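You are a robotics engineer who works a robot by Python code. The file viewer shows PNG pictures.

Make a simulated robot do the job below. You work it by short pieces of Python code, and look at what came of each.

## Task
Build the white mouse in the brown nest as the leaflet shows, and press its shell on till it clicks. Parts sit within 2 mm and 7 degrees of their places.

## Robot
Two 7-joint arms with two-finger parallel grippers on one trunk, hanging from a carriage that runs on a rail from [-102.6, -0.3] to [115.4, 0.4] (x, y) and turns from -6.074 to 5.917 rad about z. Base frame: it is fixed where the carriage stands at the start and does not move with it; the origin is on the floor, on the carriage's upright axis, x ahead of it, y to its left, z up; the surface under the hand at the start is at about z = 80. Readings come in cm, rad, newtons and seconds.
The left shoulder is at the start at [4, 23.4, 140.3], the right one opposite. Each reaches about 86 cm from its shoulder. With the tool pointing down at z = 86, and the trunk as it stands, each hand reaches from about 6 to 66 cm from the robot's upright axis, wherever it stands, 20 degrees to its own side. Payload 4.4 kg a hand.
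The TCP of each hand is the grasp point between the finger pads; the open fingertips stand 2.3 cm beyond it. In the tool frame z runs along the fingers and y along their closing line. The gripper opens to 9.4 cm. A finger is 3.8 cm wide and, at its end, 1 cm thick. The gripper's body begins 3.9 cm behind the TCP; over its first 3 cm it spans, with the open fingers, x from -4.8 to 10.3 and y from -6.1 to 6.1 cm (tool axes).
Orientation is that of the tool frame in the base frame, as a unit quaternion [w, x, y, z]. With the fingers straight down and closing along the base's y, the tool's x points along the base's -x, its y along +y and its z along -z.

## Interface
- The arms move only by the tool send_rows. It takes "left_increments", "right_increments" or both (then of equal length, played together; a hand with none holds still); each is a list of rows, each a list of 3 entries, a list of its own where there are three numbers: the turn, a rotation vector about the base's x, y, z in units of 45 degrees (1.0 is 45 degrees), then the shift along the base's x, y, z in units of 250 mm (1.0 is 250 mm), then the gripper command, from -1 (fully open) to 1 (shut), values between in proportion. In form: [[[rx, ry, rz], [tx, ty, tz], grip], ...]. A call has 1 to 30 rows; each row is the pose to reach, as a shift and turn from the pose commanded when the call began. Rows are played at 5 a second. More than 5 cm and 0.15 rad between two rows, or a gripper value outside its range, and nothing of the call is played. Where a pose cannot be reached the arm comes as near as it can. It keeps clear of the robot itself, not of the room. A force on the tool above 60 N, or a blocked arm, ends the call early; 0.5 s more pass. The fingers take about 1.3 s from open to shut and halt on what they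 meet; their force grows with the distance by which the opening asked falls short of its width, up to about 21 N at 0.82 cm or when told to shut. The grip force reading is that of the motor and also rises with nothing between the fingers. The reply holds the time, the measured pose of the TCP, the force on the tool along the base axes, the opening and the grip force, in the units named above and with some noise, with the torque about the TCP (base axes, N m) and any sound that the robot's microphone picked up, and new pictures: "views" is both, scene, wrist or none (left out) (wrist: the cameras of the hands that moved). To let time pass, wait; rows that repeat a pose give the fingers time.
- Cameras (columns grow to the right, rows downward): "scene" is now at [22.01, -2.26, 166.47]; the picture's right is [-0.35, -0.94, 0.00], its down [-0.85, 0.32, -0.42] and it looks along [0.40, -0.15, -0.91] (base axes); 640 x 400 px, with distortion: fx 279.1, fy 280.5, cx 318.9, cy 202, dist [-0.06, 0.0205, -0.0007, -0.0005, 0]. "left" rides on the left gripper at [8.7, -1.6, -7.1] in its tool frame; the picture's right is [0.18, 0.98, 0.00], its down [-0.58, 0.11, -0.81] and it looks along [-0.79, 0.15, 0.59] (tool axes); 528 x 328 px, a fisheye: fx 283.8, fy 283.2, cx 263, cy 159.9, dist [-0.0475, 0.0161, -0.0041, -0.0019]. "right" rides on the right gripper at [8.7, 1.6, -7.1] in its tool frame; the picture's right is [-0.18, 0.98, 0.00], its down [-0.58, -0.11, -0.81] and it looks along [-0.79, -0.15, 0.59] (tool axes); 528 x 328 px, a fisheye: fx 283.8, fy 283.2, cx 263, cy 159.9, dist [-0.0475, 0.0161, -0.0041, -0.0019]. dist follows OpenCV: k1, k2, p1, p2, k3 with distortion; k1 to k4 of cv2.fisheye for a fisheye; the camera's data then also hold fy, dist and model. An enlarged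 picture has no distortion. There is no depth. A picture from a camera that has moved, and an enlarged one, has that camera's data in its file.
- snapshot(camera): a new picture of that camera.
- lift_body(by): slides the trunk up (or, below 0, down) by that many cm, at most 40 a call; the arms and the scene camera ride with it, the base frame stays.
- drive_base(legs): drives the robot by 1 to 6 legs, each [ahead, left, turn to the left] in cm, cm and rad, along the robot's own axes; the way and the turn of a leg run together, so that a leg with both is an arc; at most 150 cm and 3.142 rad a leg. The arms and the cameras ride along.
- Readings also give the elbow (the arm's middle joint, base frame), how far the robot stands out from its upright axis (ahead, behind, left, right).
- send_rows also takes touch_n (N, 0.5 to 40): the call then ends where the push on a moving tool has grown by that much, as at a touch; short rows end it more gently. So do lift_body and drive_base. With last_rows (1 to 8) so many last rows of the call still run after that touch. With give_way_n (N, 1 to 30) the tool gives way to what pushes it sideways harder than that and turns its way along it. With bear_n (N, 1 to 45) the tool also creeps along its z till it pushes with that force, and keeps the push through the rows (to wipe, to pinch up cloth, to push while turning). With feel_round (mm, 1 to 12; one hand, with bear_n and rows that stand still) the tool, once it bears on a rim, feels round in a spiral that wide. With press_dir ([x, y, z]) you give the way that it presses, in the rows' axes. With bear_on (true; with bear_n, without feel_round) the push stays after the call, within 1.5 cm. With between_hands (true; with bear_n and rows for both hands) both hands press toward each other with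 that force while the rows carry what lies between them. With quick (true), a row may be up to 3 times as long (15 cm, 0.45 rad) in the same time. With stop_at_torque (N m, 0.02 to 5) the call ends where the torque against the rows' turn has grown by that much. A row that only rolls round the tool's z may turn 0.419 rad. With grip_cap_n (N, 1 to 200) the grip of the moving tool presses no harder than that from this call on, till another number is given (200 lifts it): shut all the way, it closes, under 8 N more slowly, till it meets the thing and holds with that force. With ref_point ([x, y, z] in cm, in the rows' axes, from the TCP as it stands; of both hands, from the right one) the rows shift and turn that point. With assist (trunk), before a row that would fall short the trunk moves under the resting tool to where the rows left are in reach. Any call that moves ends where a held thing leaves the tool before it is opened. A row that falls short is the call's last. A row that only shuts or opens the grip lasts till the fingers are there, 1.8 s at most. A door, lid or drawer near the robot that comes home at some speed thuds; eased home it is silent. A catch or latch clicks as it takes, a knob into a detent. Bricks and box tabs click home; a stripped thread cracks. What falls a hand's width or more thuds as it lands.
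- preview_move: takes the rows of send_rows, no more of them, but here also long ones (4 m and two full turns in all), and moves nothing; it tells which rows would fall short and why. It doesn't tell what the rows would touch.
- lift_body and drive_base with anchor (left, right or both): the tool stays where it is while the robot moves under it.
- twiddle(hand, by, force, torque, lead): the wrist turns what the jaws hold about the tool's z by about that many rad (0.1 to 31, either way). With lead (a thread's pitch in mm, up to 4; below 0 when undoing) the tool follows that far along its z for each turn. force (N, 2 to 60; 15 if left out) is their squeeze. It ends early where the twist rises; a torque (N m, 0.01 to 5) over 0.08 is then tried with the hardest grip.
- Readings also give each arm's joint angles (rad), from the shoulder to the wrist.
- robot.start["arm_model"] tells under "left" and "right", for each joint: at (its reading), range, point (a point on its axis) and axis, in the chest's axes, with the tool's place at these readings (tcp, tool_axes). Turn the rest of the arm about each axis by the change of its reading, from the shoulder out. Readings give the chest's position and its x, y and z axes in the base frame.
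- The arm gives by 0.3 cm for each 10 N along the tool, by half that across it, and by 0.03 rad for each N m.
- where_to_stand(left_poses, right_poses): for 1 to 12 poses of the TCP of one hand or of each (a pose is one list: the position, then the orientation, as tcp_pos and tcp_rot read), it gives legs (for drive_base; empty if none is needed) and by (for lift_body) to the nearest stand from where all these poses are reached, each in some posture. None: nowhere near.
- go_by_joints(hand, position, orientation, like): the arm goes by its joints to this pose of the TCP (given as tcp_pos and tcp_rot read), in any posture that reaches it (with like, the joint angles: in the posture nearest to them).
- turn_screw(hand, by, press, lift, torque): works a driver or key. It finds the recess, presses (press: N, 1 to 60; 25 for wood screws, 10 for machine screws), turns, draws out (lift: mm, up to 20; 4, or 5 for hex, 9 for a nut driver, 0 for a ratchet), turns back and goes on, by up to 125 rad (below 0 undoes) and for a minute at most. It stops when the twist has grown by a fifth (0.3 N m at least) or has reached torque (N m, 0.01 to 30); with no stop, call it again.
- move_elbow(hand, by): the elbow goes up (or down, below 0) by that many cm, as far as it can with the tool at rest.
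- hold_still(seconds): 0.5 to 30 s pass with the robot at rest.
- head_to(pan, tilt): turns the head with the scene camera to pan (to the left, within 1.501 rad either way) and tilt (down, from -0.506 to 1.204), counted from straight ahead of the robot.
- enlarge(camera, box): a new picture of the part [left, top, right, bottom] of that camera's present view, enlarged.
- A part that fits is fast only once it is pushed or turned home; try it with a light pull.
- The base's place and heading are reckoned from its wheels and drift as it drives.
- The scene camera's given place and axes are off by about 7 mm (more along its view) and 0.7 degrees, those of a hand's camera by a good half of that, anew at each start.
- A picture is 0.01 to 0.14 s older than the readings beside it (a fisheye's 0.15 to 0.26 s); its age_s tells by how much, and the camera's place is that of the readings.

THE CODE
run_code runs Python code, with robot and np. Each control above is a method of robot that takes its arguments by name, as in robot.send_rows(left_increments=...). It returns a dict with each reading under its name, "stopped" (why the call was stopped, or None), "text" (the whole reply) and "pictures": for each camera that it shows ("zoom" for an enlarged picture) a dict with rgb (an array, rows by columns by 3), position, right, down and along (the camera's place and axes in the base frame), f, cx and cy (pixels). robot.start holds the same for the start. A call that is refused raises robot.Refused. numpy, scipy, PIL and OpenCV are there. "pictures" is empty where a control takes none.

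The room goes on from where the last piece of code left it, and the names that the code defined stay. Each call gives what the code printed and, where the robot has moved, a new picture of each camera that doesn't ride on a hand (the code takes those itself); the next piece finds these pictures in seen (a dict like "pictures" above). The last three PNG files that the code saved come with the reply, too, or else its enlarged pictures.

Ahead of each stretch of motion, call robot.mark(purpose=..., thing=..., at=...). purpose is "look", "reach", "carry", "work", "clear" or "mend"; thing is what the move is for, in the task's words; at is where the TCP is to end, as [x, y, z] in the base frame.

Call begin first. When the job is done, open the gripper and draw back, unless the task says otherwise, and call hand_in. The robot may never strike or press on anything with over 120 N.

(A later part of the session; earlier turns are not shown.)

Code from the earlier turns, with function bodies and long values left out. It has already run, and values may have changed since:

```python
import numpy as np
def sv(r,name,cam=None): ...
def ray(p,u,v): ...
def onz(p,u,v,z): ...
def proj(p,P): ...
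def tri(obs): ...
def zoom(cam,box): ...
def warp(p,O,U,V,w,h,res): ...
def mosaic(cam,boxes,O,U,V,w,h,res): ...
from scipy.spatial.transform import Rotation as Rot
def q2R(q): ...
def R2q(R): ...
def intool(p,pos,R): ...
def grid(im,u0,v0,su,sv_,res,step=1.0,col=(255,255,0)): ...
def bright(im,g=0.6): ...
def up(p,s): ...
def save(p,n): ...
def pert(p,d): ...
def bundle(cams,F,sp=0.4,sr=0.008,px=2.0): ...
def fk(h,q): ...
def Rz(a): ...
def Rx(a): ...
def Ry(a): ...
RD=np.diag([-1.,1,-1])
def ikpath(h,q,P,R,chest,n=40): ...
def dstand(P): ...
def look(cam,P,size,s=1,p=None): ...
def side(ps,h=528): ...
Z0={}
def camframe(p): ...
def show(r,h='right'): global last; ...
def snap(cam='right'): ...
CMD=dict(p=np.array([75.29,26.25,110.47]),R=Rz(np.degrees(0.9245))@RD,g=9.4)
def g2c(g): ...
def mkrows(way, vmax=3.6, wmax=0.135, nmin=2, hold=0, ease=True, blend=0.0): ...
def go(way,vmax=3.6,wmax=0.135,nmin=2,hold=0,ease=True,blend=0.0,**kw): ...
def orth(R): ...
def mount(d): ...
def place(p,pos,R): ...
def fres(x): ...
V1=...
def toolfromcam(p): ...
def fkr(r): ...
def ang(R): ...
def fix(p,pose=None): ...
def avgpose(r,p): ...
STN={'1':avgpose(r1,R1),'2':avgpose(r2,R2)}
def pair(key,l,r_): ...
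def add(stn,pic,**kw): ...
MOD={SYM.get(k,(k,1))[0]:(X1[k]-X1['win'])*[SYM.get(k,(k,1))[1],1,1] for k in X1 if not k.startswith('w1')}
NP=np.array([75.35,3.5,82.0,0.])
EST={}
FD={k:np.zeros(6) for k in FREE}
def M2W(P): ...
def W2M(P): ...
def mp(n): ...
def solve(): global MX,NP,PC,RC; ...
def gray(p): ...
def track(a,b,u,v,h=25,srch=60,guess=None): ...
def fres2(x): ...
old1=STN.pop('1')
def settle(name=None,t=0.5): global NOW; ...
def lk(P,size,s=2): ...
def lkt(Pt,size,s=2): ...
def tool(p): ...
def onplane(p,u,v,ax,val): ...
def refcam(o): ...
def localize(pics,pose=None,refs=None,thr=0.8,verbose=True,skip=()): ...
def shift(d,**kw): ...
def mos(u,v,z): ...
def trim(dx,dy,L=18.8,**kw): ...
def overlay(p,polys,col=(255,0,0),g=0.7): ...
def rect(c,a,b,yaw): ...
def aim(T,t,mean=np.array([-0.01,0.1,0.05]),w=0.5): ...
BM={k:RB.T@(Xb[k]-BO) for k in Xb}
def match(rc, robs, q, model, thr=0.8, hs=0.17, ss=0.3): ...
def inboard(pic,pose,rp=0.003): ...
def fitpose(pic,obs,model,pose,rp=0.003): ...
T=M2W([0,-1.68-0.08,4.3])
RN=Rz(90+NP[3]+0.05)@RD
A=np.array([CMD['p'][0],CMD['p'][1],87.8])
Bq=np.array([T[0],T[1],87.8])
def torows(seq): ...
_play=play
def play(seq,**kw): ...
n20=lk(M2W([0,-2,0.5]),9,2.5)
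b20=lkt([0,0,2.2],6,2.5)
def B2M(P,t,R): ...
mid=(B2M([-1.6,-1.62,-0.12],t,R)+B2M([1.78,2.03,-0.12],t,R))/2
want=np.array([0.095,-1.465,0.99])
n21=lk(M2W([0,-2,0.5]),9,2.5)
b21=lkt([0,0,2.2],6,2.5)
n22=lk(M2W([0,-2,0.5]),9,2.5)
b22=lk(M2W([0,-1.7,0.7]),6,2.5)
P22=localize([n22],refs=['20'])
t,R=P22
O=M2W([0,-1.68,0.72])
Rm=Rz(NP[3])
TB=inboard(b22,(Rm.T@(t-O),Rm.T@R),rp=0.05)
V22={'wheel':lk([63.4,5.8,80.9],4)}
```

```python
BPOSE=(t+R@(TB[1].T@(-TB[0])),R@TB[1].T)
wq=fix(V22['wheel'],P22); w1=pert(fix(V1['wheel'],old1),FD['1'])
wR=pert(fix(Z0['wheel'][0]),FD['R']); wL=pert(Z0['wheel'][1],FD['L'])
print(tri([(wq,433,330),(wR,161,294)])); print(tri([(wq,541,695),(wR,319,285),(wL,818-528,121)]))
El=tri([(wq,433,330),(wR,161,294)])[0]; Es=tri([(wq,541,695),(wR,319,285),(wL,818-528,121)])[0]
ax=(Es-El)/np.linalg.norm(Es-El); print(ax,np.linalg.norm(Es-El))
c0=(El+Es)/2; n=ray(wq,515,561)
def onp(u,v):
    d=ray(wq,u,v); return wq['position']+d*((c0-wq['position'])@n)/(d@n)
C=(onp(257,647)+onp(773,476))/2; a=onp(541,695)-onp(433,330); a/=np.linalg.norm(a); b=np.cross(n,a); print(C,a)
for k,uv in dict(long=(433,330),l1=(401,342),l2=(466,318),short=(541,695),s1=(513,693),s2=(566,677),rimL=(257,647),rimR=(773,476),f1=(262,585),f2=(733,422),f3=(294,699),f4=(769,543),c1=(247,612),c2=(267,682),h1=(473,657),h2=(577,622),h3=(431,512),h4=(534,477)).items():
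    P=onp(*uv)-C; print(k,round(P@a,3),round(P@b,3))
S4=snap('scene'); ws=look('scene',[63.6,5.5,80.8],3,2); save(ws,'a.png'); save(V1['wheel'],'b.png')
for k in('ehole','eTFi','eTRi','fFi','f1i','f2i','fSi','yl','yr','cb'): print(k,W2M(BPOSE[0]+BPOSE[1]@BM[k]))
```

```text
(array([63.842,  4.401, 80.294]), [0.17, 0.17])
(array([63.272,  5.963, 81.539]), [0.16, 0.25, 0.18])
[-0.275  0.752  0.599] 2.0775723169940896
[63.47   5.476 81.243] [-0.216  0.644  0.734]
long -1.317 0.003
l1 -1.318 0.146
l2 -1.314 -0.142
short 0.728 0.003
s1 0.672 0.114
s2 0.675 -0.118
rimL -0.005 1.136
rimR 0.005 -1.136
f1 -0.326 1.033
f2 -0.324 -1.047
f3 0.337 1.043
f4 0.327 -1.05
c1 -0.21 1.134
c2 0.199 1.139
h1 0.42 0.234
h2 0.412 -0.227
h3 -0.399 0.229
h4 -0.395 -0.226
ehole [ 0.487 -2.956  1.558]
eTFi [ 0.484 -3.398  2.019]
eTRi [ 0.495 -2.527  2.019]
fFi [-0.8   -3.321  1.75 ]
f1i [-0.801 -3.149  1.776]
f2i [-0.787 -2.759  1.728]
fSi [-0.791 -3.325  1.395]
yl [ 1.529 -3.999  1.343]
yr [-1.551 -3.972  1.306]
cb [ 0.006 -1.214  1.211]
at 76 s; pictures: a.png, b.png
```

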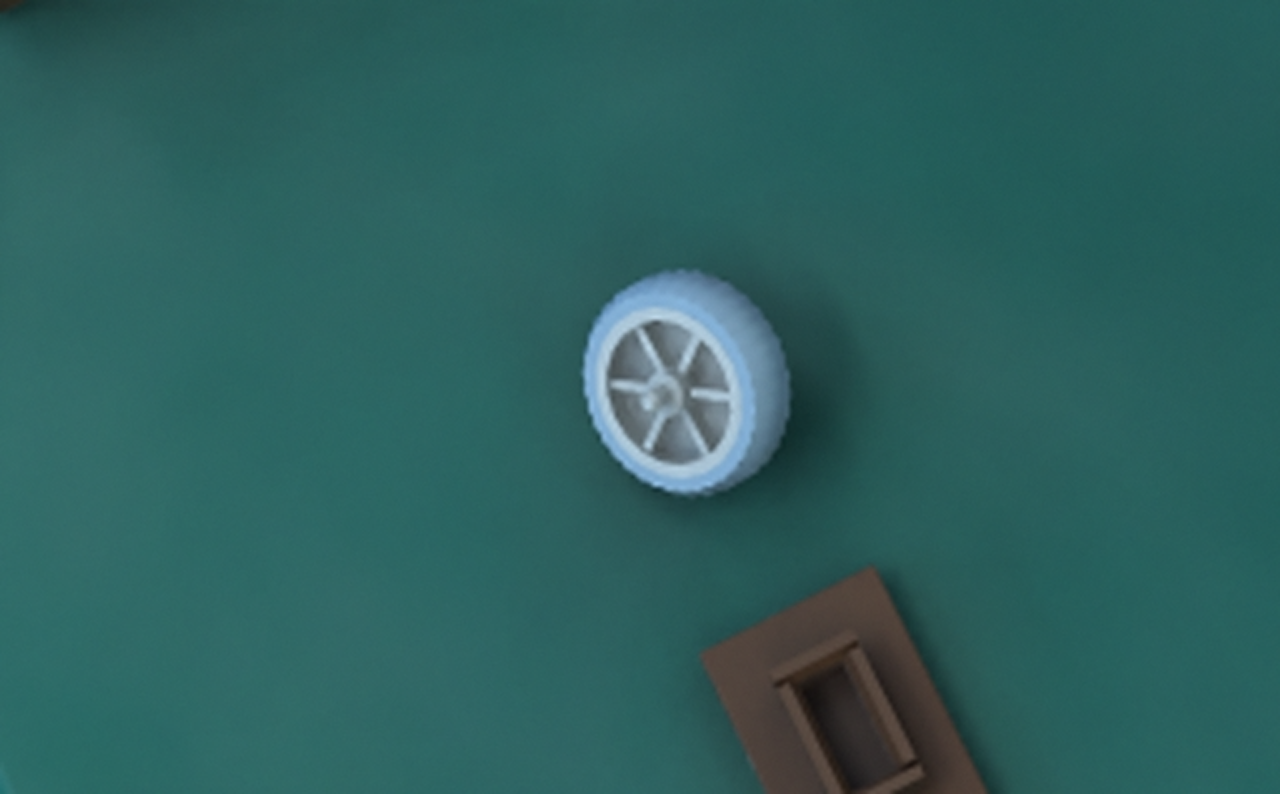

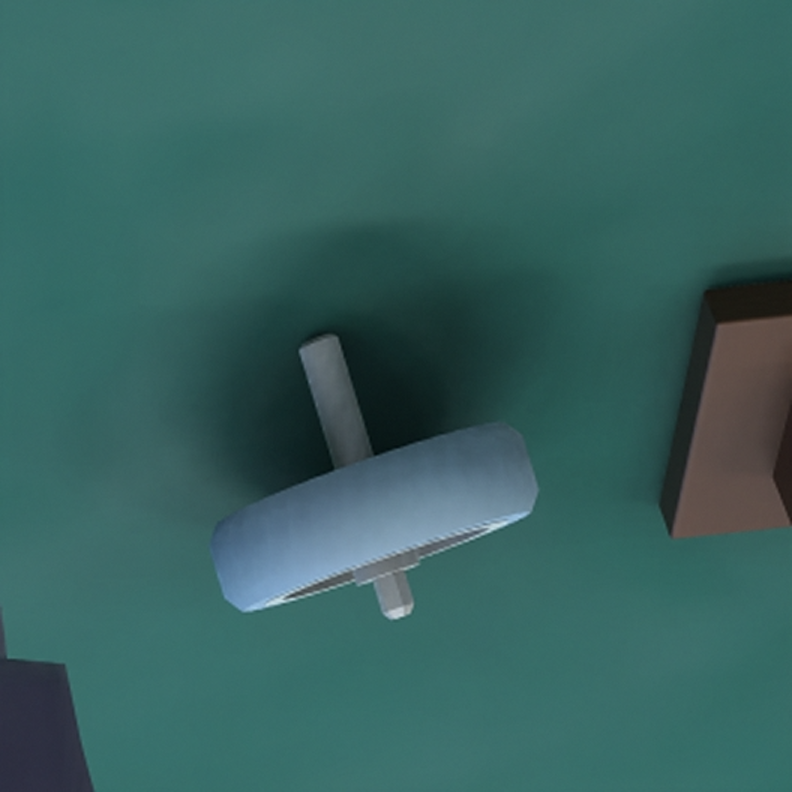

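```python
WC=onz(wq,515,561.5,81.1); print(WC)
CMD['p']=P22[0].copy()
Rw=Rz(108.5)@RD; T=WC+Rw@[1.63,0,0]; T[2]=85.8
RP=Rz(NP[3])@Rx(8)@Ry(46)@RD; print(RP)
TP=M2W([-0.3,-2.955,1.55])-RP@[-1.63,0,2.03]
print(robot.preview_move(right_increments=torows([(T,Rw,3),(T-[0,0,2.7],Rw,3),(T+[0,0,2],Rw,3),(TP+[0,0,3],RP,3),(TP,RP,3)]))['text'])
robot.mark(purpose='reach',thing='wheel',at=[T[0],T[1],83.13])
go([([T[0]+1.5,T[1]-0.3,87.6],Rw,3.0),(T,None,None)],vmax=3,blend=0.7)
p=settle(); save(p,'a.png'); w23=lk(WC,4); P23=NOW; save(w23,'b.png')
V23={'dong':lk([50.6,0.4,81],5),'n':lk(M2W([0,-2.5,1.2]),6,2.5)}; save(V23['n'],'c.png')
```

```text
[63.311  5.586 81.1  ]
[[-0.694 -0.003 -0.72 ]
 [-0.102  0.99   0.094]
 [ 0.712  0.139 -0.688]]
every row is in reach
t 78.1 stop None pos [63.8, 4.09, 85.72] rot [0.0, 0.813, -0.583, 0.001] F [-0.3, 0.3, 0.3] T [0.01, 0.01, 0.01] gap 3.07 gf 0.1
   q [0.045, 0.913, -0.883, 1.911, 0.609, -1.216, -0.115] elbow [68.43, -25.42, 115.68] clear 20.9 chest [22.72, 0.06, 140.32]
    right joints allow a turn about the tool's z of : [4.363, -3.665]
   cmd [63.828  4.04  85.8  ] err [-0.028  0.05  -0.08 ] [-0.067 -0.093  0.212]
t 78.6 stop None pos [63.83, 4.08, 85.73] rot [0.0, 0.813, -0.583, 0.0] F [0.2, 0.6, 0.5] T [0.04, -0.02, -0.01] gap 3.07 gf 0.1
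   q [0.045, 0.915, -0.883, 1.911, 0.609, -1.216, -0.115] elbow [68.43, -25.42, 115.68] clear 20.9 chest [22.73, 0.06, 140.32]
    left_mean force : [0.14, 0.05, 0.18]
    right_mean force : [-0.23, 0.07, -0.04]
   avg [63.852  4.088 85.79 ] -cmd [ 0.023  0.048 -0.01 ] [ 0.06  -0.031  0.181]
at 79 s; pictures: scene, a.png, b.png, c.png
```

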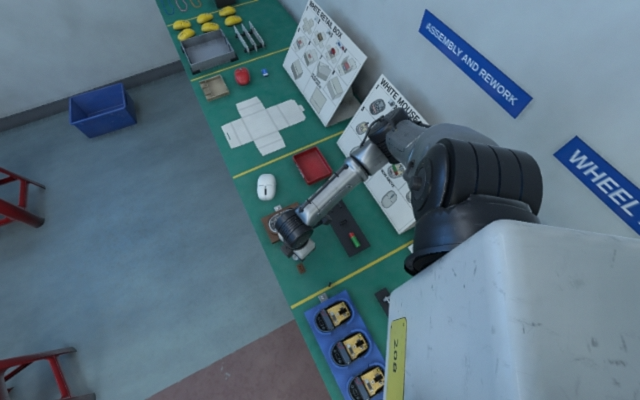

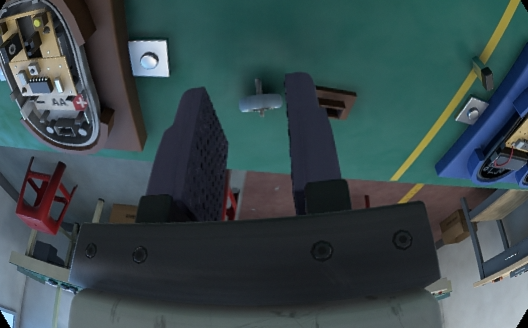

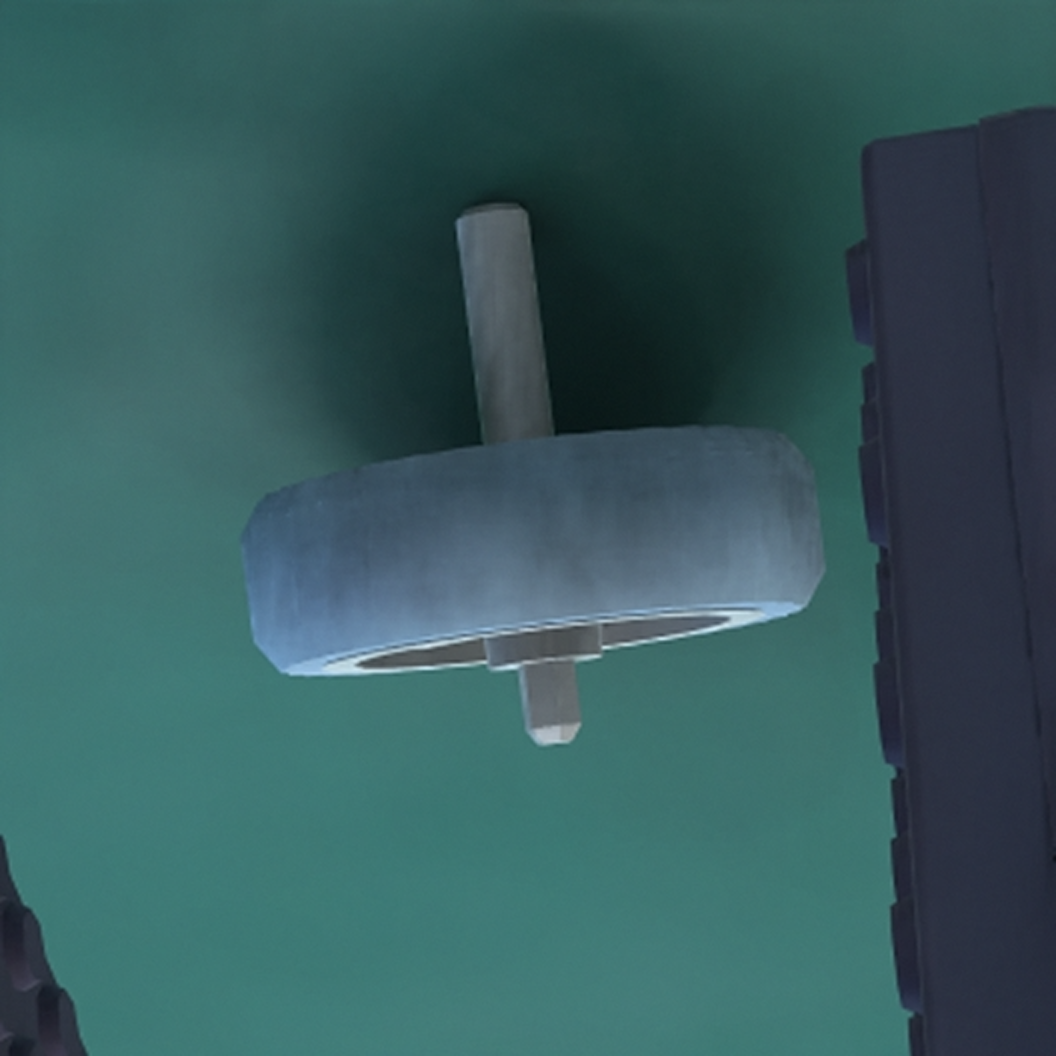

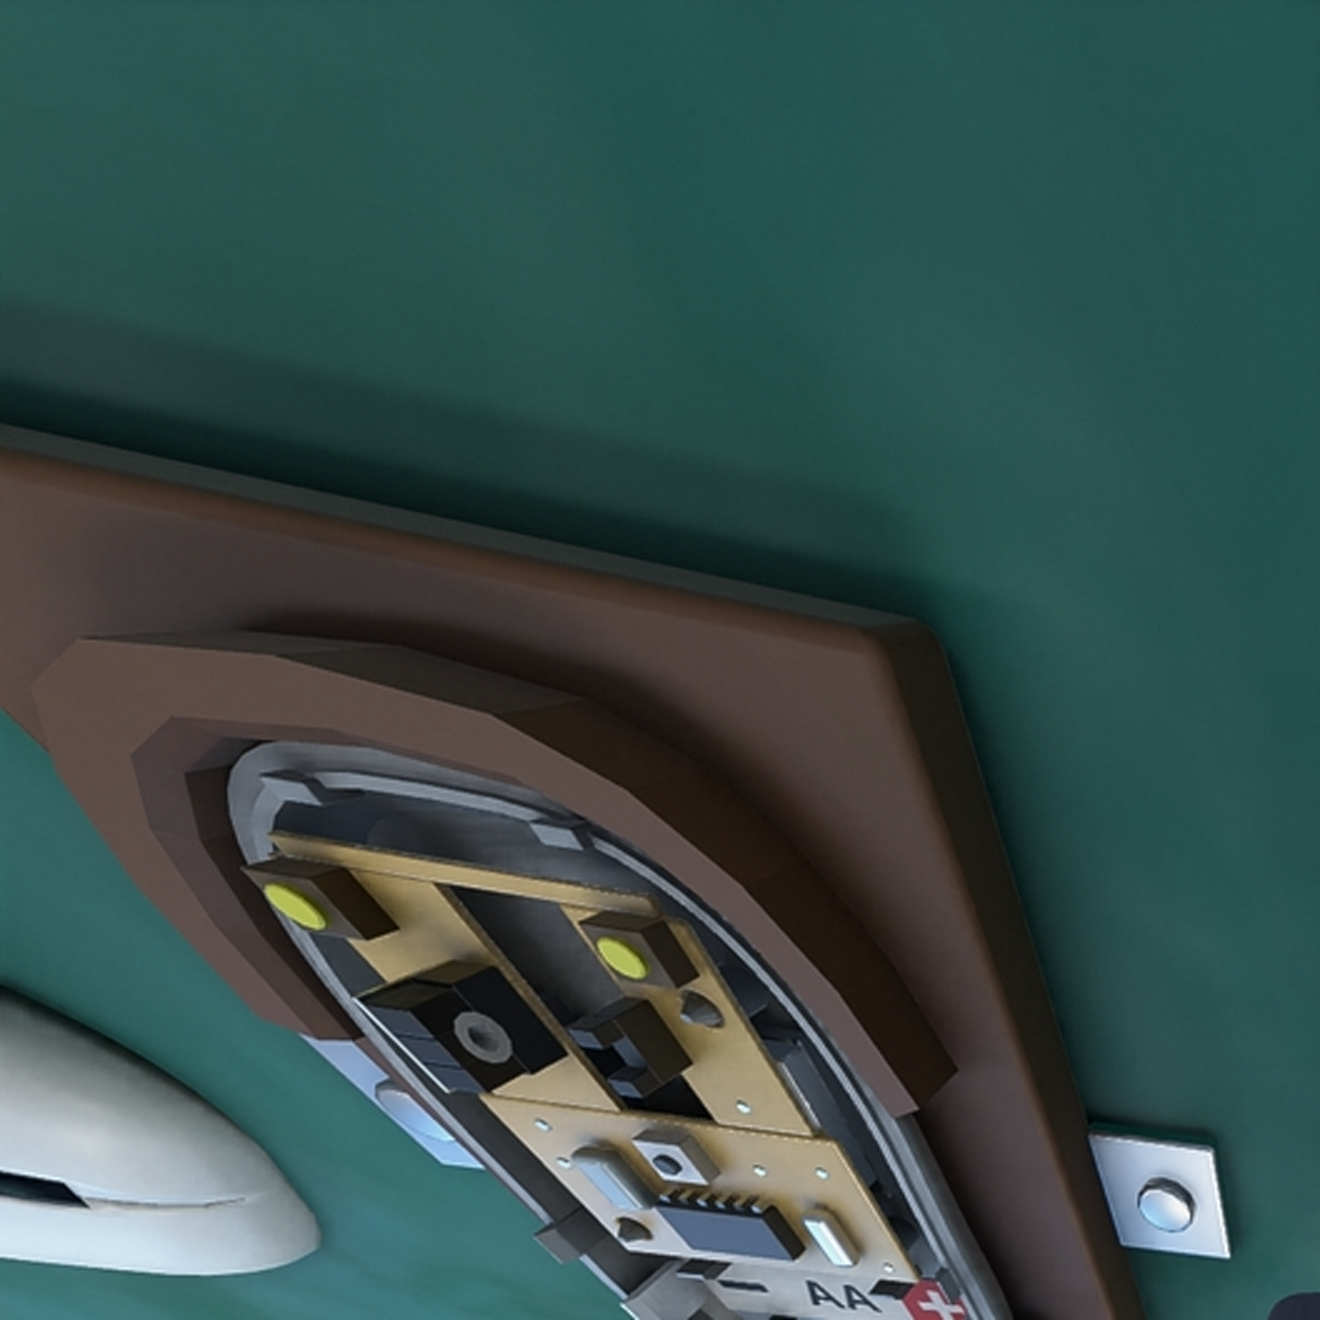

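```python
w2q=fix(w23,P23)
El,e1=tri([(wq,433,330),(w2q,492,210)]); Es,e2=tri([(wq,541,697),(w2q,552,742)]); WC,e3=tri([(wq,515,561.5),(w2q,535,557.5)])
ax=(Es-El)/np.linalg.norm(Es-El); print(El,Es,WC,e1,e2,e3,ax,np.linalg.norm(Es-El),'az',np.degrees(np.arctan2(ax[1],ax[0])),'el',np.degrees(np.arcsin(ax[2])))
def wheelpoly(C,a,q):
    n=np.array(C)-q['position']; b=np.cross(n,a); b/=np.linalg.norm(b); u=np.cross(a,b)
    prof=[(-1.32,.145),(-.41,.145),(-.41,.23),(-.33,.23),(-.33,1.05),(-.21,1.15),(.21,1.15),(.33,1.05),(.33,.23),(.41,.23),(.41,.115),(.67,.115),(.74,.07)]
    P=[C+a*s+b*r for s,r in prof]+[C+a*s-b*r for s,r in prof[::-1]]
    th=np.linspace(0,6.283,40); return [np.array(P),np.array([C+a*.33+1.05*(b*np.cos(x)+u*np.sin(x)) for x in th])]
save(overlay(w2q,wheelpoly(WC,ax,w2q)),'a.png')
for z in (81.0,81.1,81.2): print(z,onz(w2q,535,557.5,z),np.linalg.norm(onz(w2q,247,590,z)-onz(w2q,823,525,z)))
q=fix(V23['n'],P23); print(W2M(onplane(q,483,1038,0,M2W([0.49,-2.95,0])[0])),[proj(q,M2W(mp(k)))[0] for k in('nwFRtop','pinFR')])
```

```text
[63.602  4.801 80.049] [63.156  6.15  81.588] [63.305  5.605 81.105] [0.0, 0.0] [0.01, 0.01] [0.02, 0.02] [-0.213  0.644  0.735] 2.0941925390443905 az 108.30127853952246 el 47.29710735018745
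81.0 [63.291  5.724 81.   ] 2.3461120210173365
81.1 [63.303  5.633 81.1  ] 2.325419263383581
81.2 [63.315  5.543 81.2  ] 2.3047265057498114
[ 0.49 -2.94  1.52] [array([ 918.794, 1108.002]), array([ 683.479, 1017.837])]
at 79 s; pictures: a.png
```

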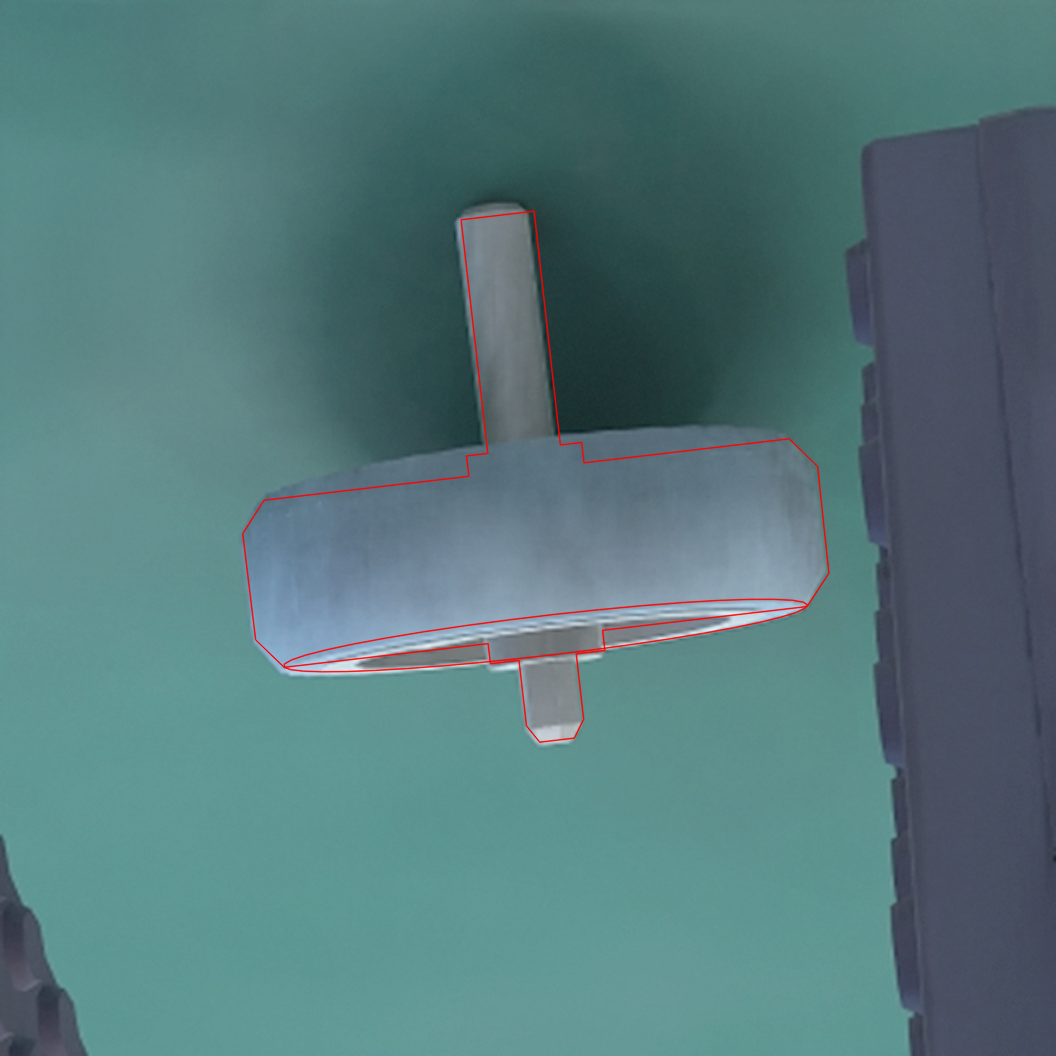

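```python
CMD['p']=P23[0].copy(); WC=onz(w2q,535,557.5,81.16)
Rw=Rz(108.15)@RD; T=WC-Rw@[-1.62,0,2.02]
go([(T,Rw,None)],vmax=1.5)
p=settle(); w24=lkt([-1.62,0,2.02],4); P24=NOW; q=fix(w24,P24)
save(overlay(q,wheelpoly(WC,ax,q)),'a.png'); print(P24[1].T@(WC-P24[0]),P24[1].T@ax)
```

```text
t 79.8 stop None pos [63.82, 4.03, 83.23] rot [-0.001, 0.81, -0.587, 0.001] F [0.2, -0.1, -0.9] T [0.0, 0.01, -0.02] gap 3.07 gf 0.1
   q [0.042, 0.874, -0.895, 1.829, 0.588, -1.171, -0.131] elbow [67.38, -24.84, 114.39] clear 20.7 chest [22.72, 0.06, 140.32]
    right joints allow a turn about the tool's z of : [4.363, -3.84]
   cmd [63.815  4.04  83.18 ] err [ 0.005 -0.01   0.05 ] [ 0.026 -0.16  -0.011]
t 80.3 stop None pos [63.81, 4.03, 83.25] rot [-0.001, 0.81, -0.587, 0.001] F [0.2, -1.3, 0.1] T [-0.01, -0.01, 0.0] gap 3.07 gf 0.0
   q [0.042, 0.874, -0.895, 1.831, 0.588, -1.171, -0.131] elbow [67.49, -24.68, 114.63] clear 21.0 chest [22.73, 0.06, 140.32]
    left_mean force : [-0.11, -0.06, -0.17]
    right_mean force : [-0.12, -0.09, 0.03]
   avg [63.771  4.016 83.287] -cmd [-0.044 -0.023  0.107] [ 0.06  -0.079  0.018]
[-1.627 -0.046  2.128] [-0.679  0.    -0.734]
at 80 s; pictures: scene, a.png
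```

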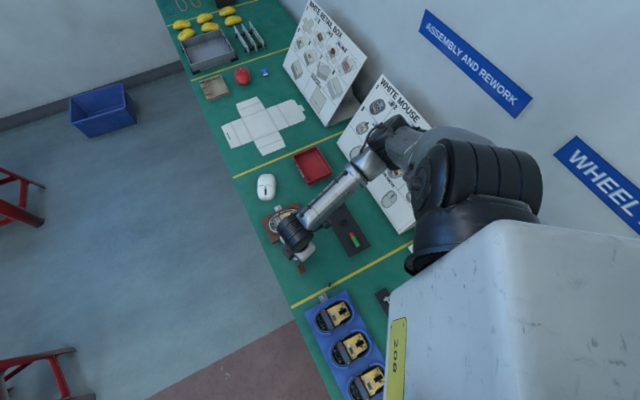

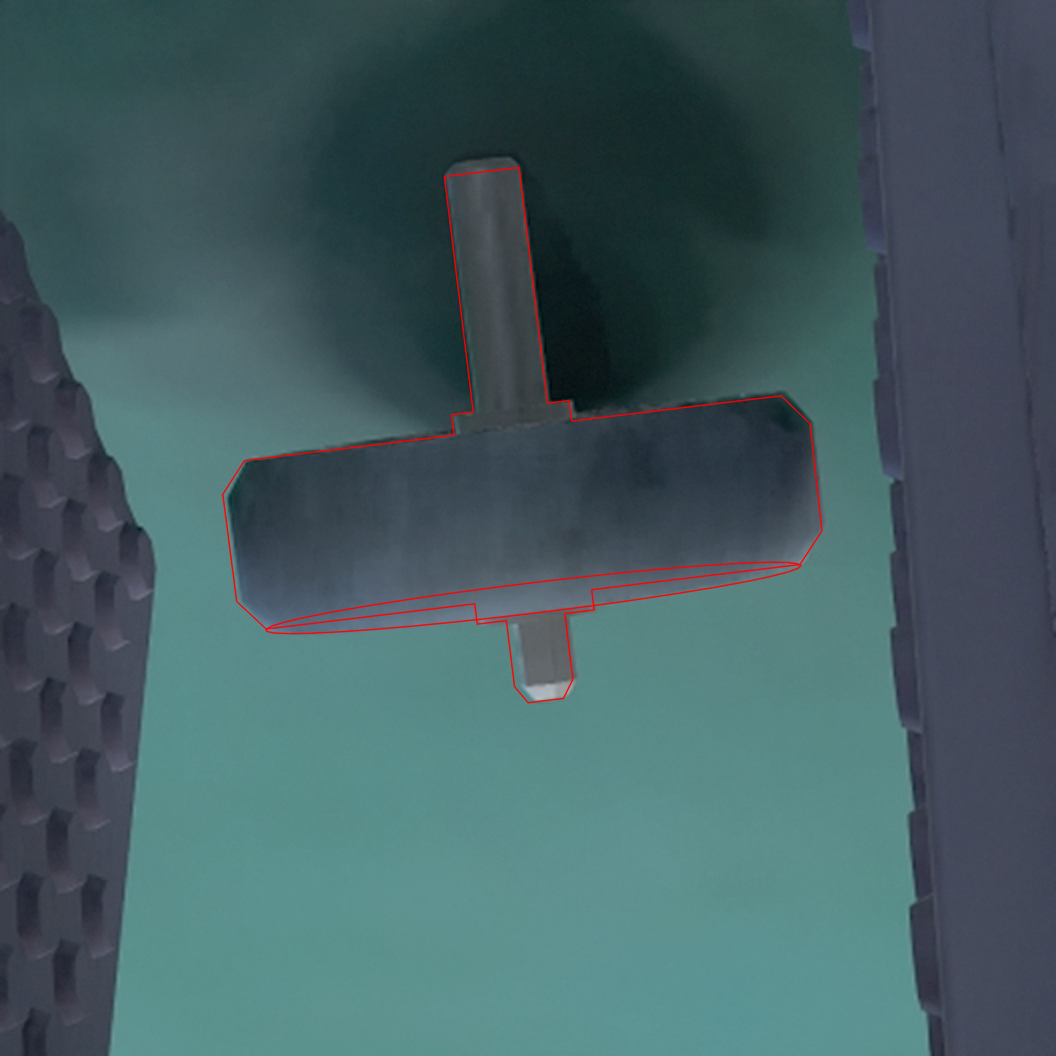

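```python
shift(np.array([0,0,-0.12])+CMD['R']@[-0.03,0,0],nmin=1)
go([(None,None,0)],nmin=1,grip_cap_n=7.5)
p=settle(); w25=lkt([-1.62,0,2.02],4); P25=NOW; q=fix(w25,P25)
save(overlay(q,wheelpoly(WC,ax,q)),'a.png'); print(P25[1].T@(WC-P25[0]),P25[1].T@ax)
```

```text
t 80.9 stop None pos [63.85, 3.99, 83.02] rot [-0.001, 0.81, -0.587, 0.001] F [0.3, 0.7, 1.1] T [0.02, 0.01, 0.03] gap 3.07 gf 0.0
   q [0.042, 0.873, -0.895, 1.826, 0.586, -1.168, -0.133] elbow [67.62, -24.99, 114.44] clear 20.6 chest [22.73, 0.06, 140.32]
    right joints allow a turn about the tool's z of : [4.363, -3.84]
   cmd [63.806  4.068 83.06 ] err [ 0.044 -0.078 -0.04 ] [ 0.026 -0.16  -0.011]
t 82.1 stop None pos [63.85, 3.99, 83.01] rot [-0.001, 0.81, -0.587, 0.001] F [0.2, 0.0, 1.0] T [0.03, -0.01, -0.02] gap 2.24 gf 5.6
   q [0.042, 0.873, -0.895, 1.826, 0.586, -1.168, -0.133] elbow [67.31, -24.91, 114.34] clear 20.7 chest [22.73, 0.06, 140.32]
    left_mean force : [-0.06, 0.02, 0.12]
    right_mean force : [0.45, -0.02, 0.08]
    right joints allow a turn about the tool's z of : [4.363, -3.84]
   cmd [63.806  4.068 83.06 ] err [ 0.044 -0.078 -0.05 ] [ 0.026 -0.16  -0.011]
t 82.6 stop None pos [63.85, 3.99, 83.01] rot [-0.001, 0.81, -0.587, 0.001] F [-0.3, -0.1, -0.5] T [0.02, 0.0, -0.04] gap 2.24 gf 6.1
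   q [0.042, 0.873, -0.895, 1.826, 0.586, -1.168, -0.133] elbow [67.31, -24.91, 114.34] clear 20.7 chest [22.73, 0.06, 140.32]
    left_mean force : [0.26, -0.16, -0.22]
    right_mean force : [-0.17, -0.21, 0.0]
   avg [63.795  4.045 83.114] -cmd [-0.011 -0.024  0.054] [ 0.029 -0.137  0.02 ]
[-1.61  -0.013  1.954] [-0.678 -0.    -0.735]
at 83 s; pictures: scene, a.png
```

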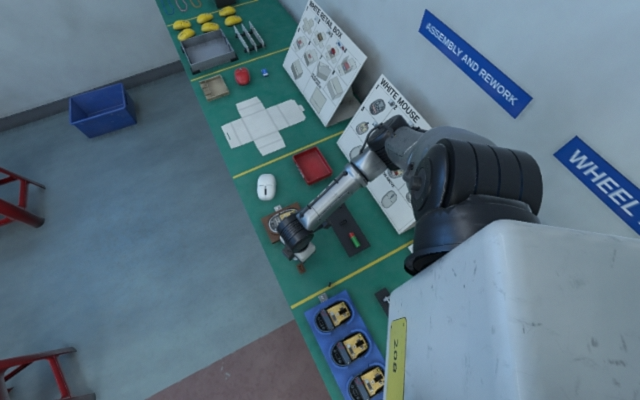

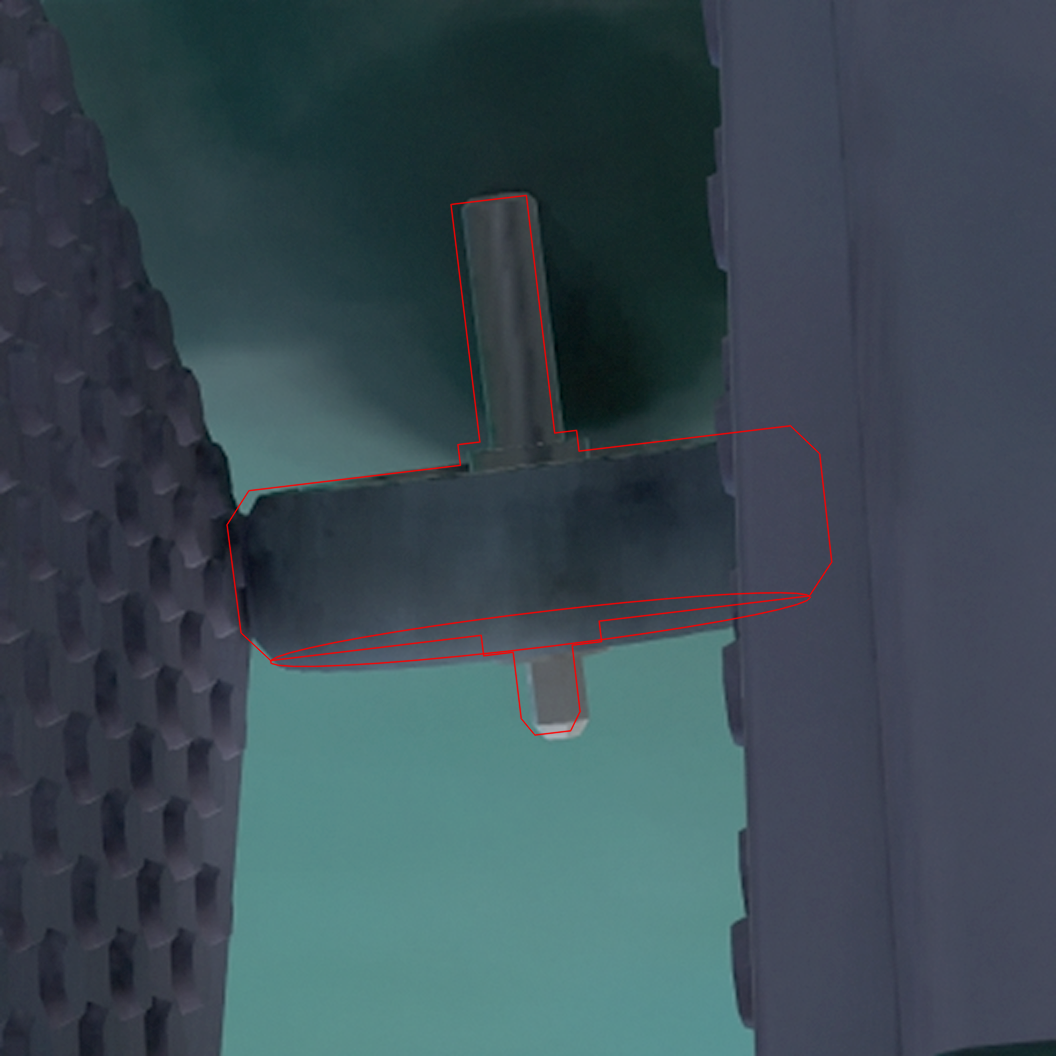

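```python
WT=np.array([-1.62,0.0,1.945]); AT=P25[1].T@ax
RP=Rz(NP[3]-0.6)@Rx(8)@Ry(47.3)@RD; print(RP@AT)
TP=M2W([-0.305,-2.95,1.53+1.9])-RP@WT
robot.mark(purpose='carry',thing='wheel',at=list(TP-[0,0,1.9]))
go([(CMD['p']+[0,0,5.5],None,None),(TP+[0,0,1.5],RP,None),(TP,None,None)],vmax=2.5,wmax=0.13,blend=0.6)
p=settle(); P26=NOW; save(p,'a.png'); w26=lkt(WT,4); n26=lk(M2W([0,-2,0.5]),11,2.5); save(n26,'b.png')
q=tool(w26); save(overlay(q,wheelpoly(WT,AT,q)),'c.png')
```

```text
[ 1.    -0.007  0.   ]
t 87.0 stop None pos [75.22, 0.14, 87.66] rot [-0.4, -0.025, 0.914, 0.066] F [0.8, 0.2, -0.7] T [0.02, 0.0, 0.02] gap 2.24 gf 6.2
   q [0.094, 0.843, -0.447, 1.229, 1.632, -1.581, 0.723] elbow [68.88, -22.92, 114.73] clear 22.6 chest [22.73, 0.06, 140.32]
    right joints allow a turn about the tool's z of : [2.269, -3.665]
   cmd [75.424  0.383 87.695] err [-0.204 -0.243 -0.035] [ 0.082  0.    -0.004]
t 87.5 stop None pos [75.2, 0.13, 87.67] rot [-0.399, -0.025, 0.914, 0.066] F [-0.1, 0.3, -0.4] T [-0.04, -0.02, -0.01] gap 2.24 gf 6.1
   q [0.094, 0.843, -0.447, 1.23, 1.632, -1.581, 0.724] elbow [68.63, -22.98, 114.6] clear 22.4 chest [22.73, 0.06, 140.32]
    left_mean force : [-0.17, 0.34, -0.46]
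    right_mean force : [0.03, -0.36, 0.0]
   avg [75.192  0.19  87.705] -cmd [-0.232 -0.193  0.01 ] [ 0.076 -0.047 -0.042]
at 88 s; pictures: scene, a.png, b.png, c.png
```

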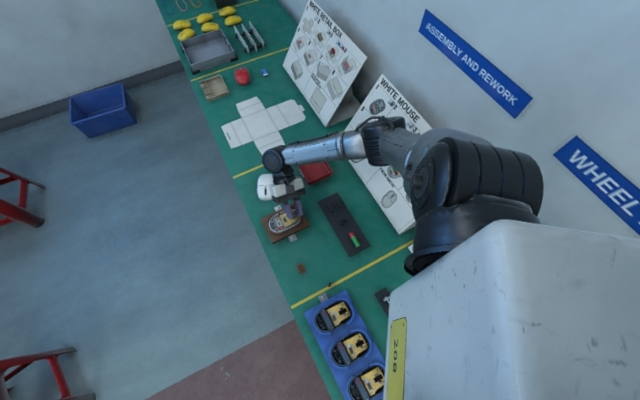

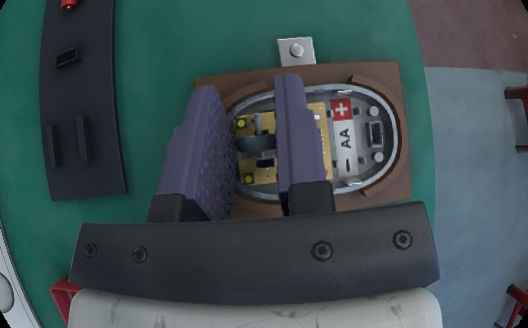

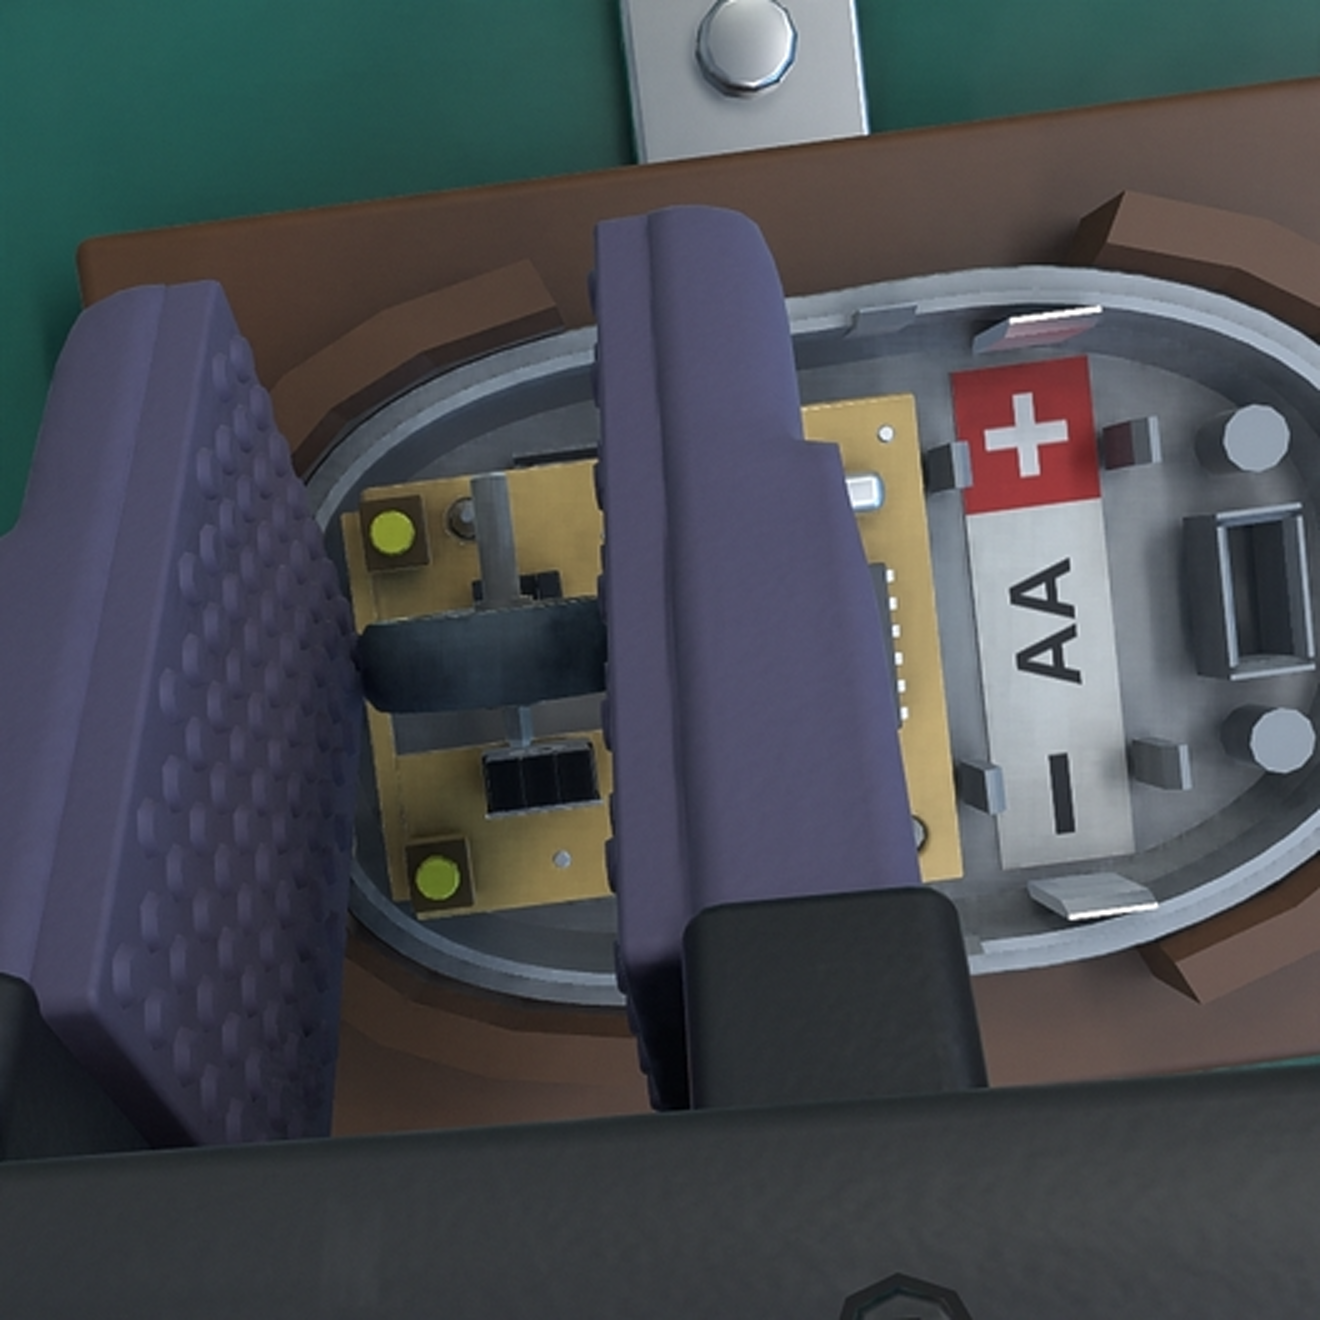

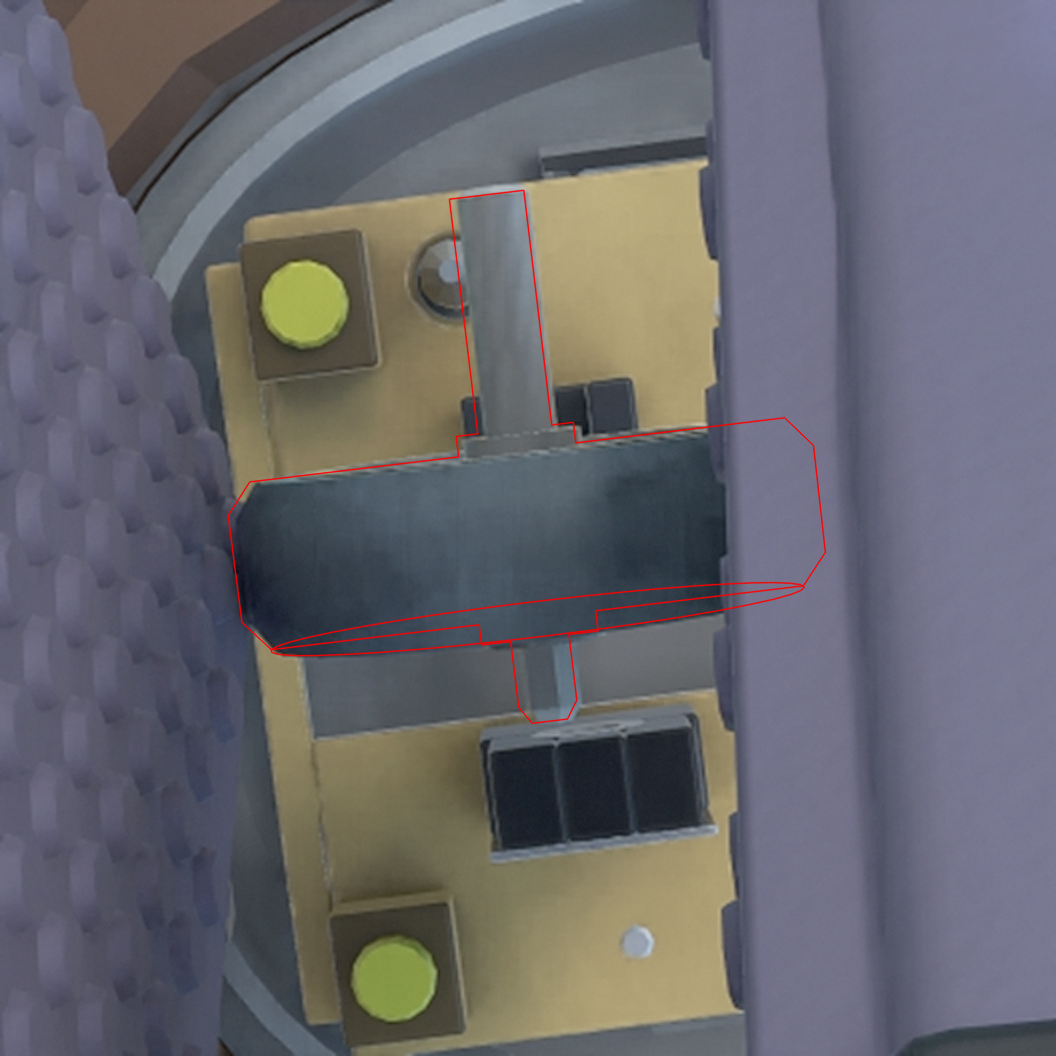

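```python
STN['26']=P26; STN['22']=P22
add('26',n26,plus=(1026,435),bpostR=(1256,437),bpostL=(1283,740),ctR_f=(1009,321),ctR_r=(1101,309),ctL_f=(1067,917),ctL_r=(1158,907),dFR=(1214,517),dRR=(1302,505),dFL=(1230,679),nwFRtop=(528,259),nwRRtop=(1126,190),nwFRin=(556,305),d6=(885,434),brr=(914,394),brl=(962,876))
add('26',w26,pinFR=(451,270),yr=(305,303),yl=(394,979),eTFi=(481,746),eTRi=(697,724),fRo=(632,378),fFo=(461,399),sr=(205,269),sl=(305,1024),fr=(243,217),d5=(637,942))
add('22',n22,yr=(853,427),yl=(391,503),pinFR=(876,507),pinRL=(528,965),eTFi=(564,619),eTRi=(588,731),fFo=(793,572),fRo=(803,668),sl=(345,403),sr=(882,308),fr=(915,339),d5=(441,614),d6=(952,909),brr=(993,926),brl=(493,991),plus=(940,980),bpostL=(657,1195),bpostR=(929,1165),nv1L=(550,115),nv1R=(823,82),nv2R=(977,130),nv3R=(1084,228),nv2L=(295,184),nv3L=(190,277),nwFRtop=(1194,557),nwFRin=(1130,591),nwFLtop=(243,727))
solve(); t,R=EST['26']
for k in('eTFi','eTRi','fFo','fRo','yl','yr','sl','sr','d5','d6','brr','brl','dF','dR','ctf','ctr'): print(k,MOD[k])
WT=np.array([-1.62,0.01,1.945]); print('wheel',W2M(t+R@WT),Rz(-NP[3])@R@AT,'short tip',W2M(t+R@(WT+0.74*AT)))
```

```text
S rms 2.0 [('pinFR', [-7.0, -2.0]), ('aFL', [-2.0, -5.0]), ('aFR', [2.0, 6.0])]
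R rms 1.7 [('lFL', [-5.0, 3.0]), ('bFR', [1.0, 6.0])]
L rms 2.3 [('lFL', [7.0, 0.0]), ('aFR', [-3.0, -7.0])]
1 rms 1.2 []
2b rms 1.3 []
S1 rms 1.5 [('bFR', [3.0, 5.0])]
3 rms 1.8 [('shFR', [-0.0, 5.0]), ('bFR', [-6.0, 1.0])]
3 rms 2.1 []
7 rms 1.3 []
13 rms 1.6 [('aFR', [-8.0, -1.0])]
20 rms 1.3 [('dFR', [-5.0, 0.0])]
26 rms 0.9 []
26 rms 0.7 []
22 rms 1.1 []
2b [68.702 -0.892 84.563] [ 0.001 -0.002 -0.049] [-0.008  0.033  0.039]
3 [73.796  1.666 85.84 ] [-0.056 -0.055 -0.046] [-0.011  0.014 -0.023]
7 [76.973  1.912 85.797] [-0.098 -0.04   0.024] [ 0.061  0.028 -0.022]
13 [75.366  2.849 85.807] [0.036 0.044 0.065] [-0.002 -0.006 -0.044]
20 [75.381  2.076 86.019] [0.048 0.023 0.005] [ 0.007 -0.018 -0.024]
26 [75.243  0.217 87.691] [ 0.051  0.027 -0.014] [0.023 0.014 0.046]
22 [75.49   2.002 88.054] [-0.006 -0.006  0.019] [-0.051  0.004  0.045]
NP [75.374  3.643 81.807  0.171] mount [-0.298  0.344  0.483] [ 0.106  0.157 -0.437]
eTFi [ 0.476 -3.395  2.024]
eTRi [ 0.519 -2.449  1.918]
fFo [-1.029 -3.291  1.716]
fRo [-1.015 -2.534  1.675]
yl [ 1.572 -3.957  1.254]
yr [-1.54  -3.944  1.245]
sl [ 1.804 -4.434  0.783]
sr [-1.783 -4.416  0.732]
d5 [ 1.625 -2.82   0.767]
d6 [-1.87   0.581  0.793]
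brr [-2.203  0.9    0.713]
brl [2.265 0.864 0.776]
dF [0.749 3.518 0.763]
dR [0.748 4.292 0.784]
ctf [2.678 1.688 1.207]
ctr [2.68  2.493 1.205]
wheel [-0.467 -3.059  3.401] [ 1.    -0.01   0.001] short tip [ 0.273 -3.066  3.401]
at 88 s; pictures: none, as the robot has not moved
```

```python
def wstate(tag='a.png'):
    global t,R,wz,nz
    settle(); wz=lkt(WT,4); nz=lk(M2W([0,-1.5,0.5]),11,2.5); t,R=localize([nz,wz],refs=['26'],skip=('fFo','eTFi','eTRi','pinFR','fRo'))
    q=tool(wz); save(overlay(q,wheelpoly(WT,AT,q)),tag); c=W2M(t+R@WT); print('wheel',c,Rz(-NP[3])@R@AT); return c
d=M2W([-0.305,-2.92,2.3])-(t+R@WT); d[:2]*=0.8
go([(CMD['p']+[d[0],d[1],-0.4],None,None),(CMD['p']+d,None,None)],vmax=0.4)
c=wstate()
```

```text
t 88.8 stop None pos [75.42, 0.43, 86.63] rot [-0.4, -0.025, 0.914, 0.066] F [0.0, -0.6, 0.3] T [0.02, -0.03, 0.03] gap 2.24 gf 6.0
   q [0.115, 0.822, -0.459, 1.178, 1.618, -1.581, 0.695] elbow [68.8, -21.91, 114.21] clear 23.2 chest [22.73, 0.06, 140.32]
    right joints allow a turn about the tool's z of : [2.269, -3.665]
   cmd [75.554  0.495 86.595] err [-0.134 -0.065  0.035] [ 0.082  0.    -0.004]
t 89.3 stop None pos [75.42, 0.44, 86.64] rot [-0.399, -0.024, 0.914, 0.066] F [-0.4, 0.2, 0.0] T [0.0, 0.0, -0.03] gap 2.24 gf 6.0
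   q [0.115, 0.822, -0.459, 1.178, 1.616, -1.581, 0.695] elbow [68.8, -21.91, 114.21] clear 23.2 chest [22.73, 0.06, 140.32]
    left_mean force : [0.03, 0.04, -0.4]
    right_mean force : [-0.08, 0.15, -0.03]
   avg [75.5    0.362 86.63 ] -cmd [-0.053 -0.132  0.036] [ 0.034 -0.084 -0.058]
loc 23 / 23 ['plus', 'ctR_f', 'ctR_r', 'ctL_f', 'ctL_r', 'dFR', 'dRR', 'dFL', 'nwFRtop', 'nwRRtop', 'nwFRin', 'd6', 'brr', 'brl', 'yr', 'yl', 'sr', 'sl', 'fr', 'yr', 'sr', 'fr', 'd5'] rms 0.31 d [-0.023 -0.032  0.044] [-0.011  0.021  0.088] M [ 0.094 -3.314  4.868] ang [ 0.023 -0.063  0.03 ]
wheel [-0.23  -2.95   2.384] [ 1.    -0.01   0.001]
at 89 s; pictures: scene, a.png
```

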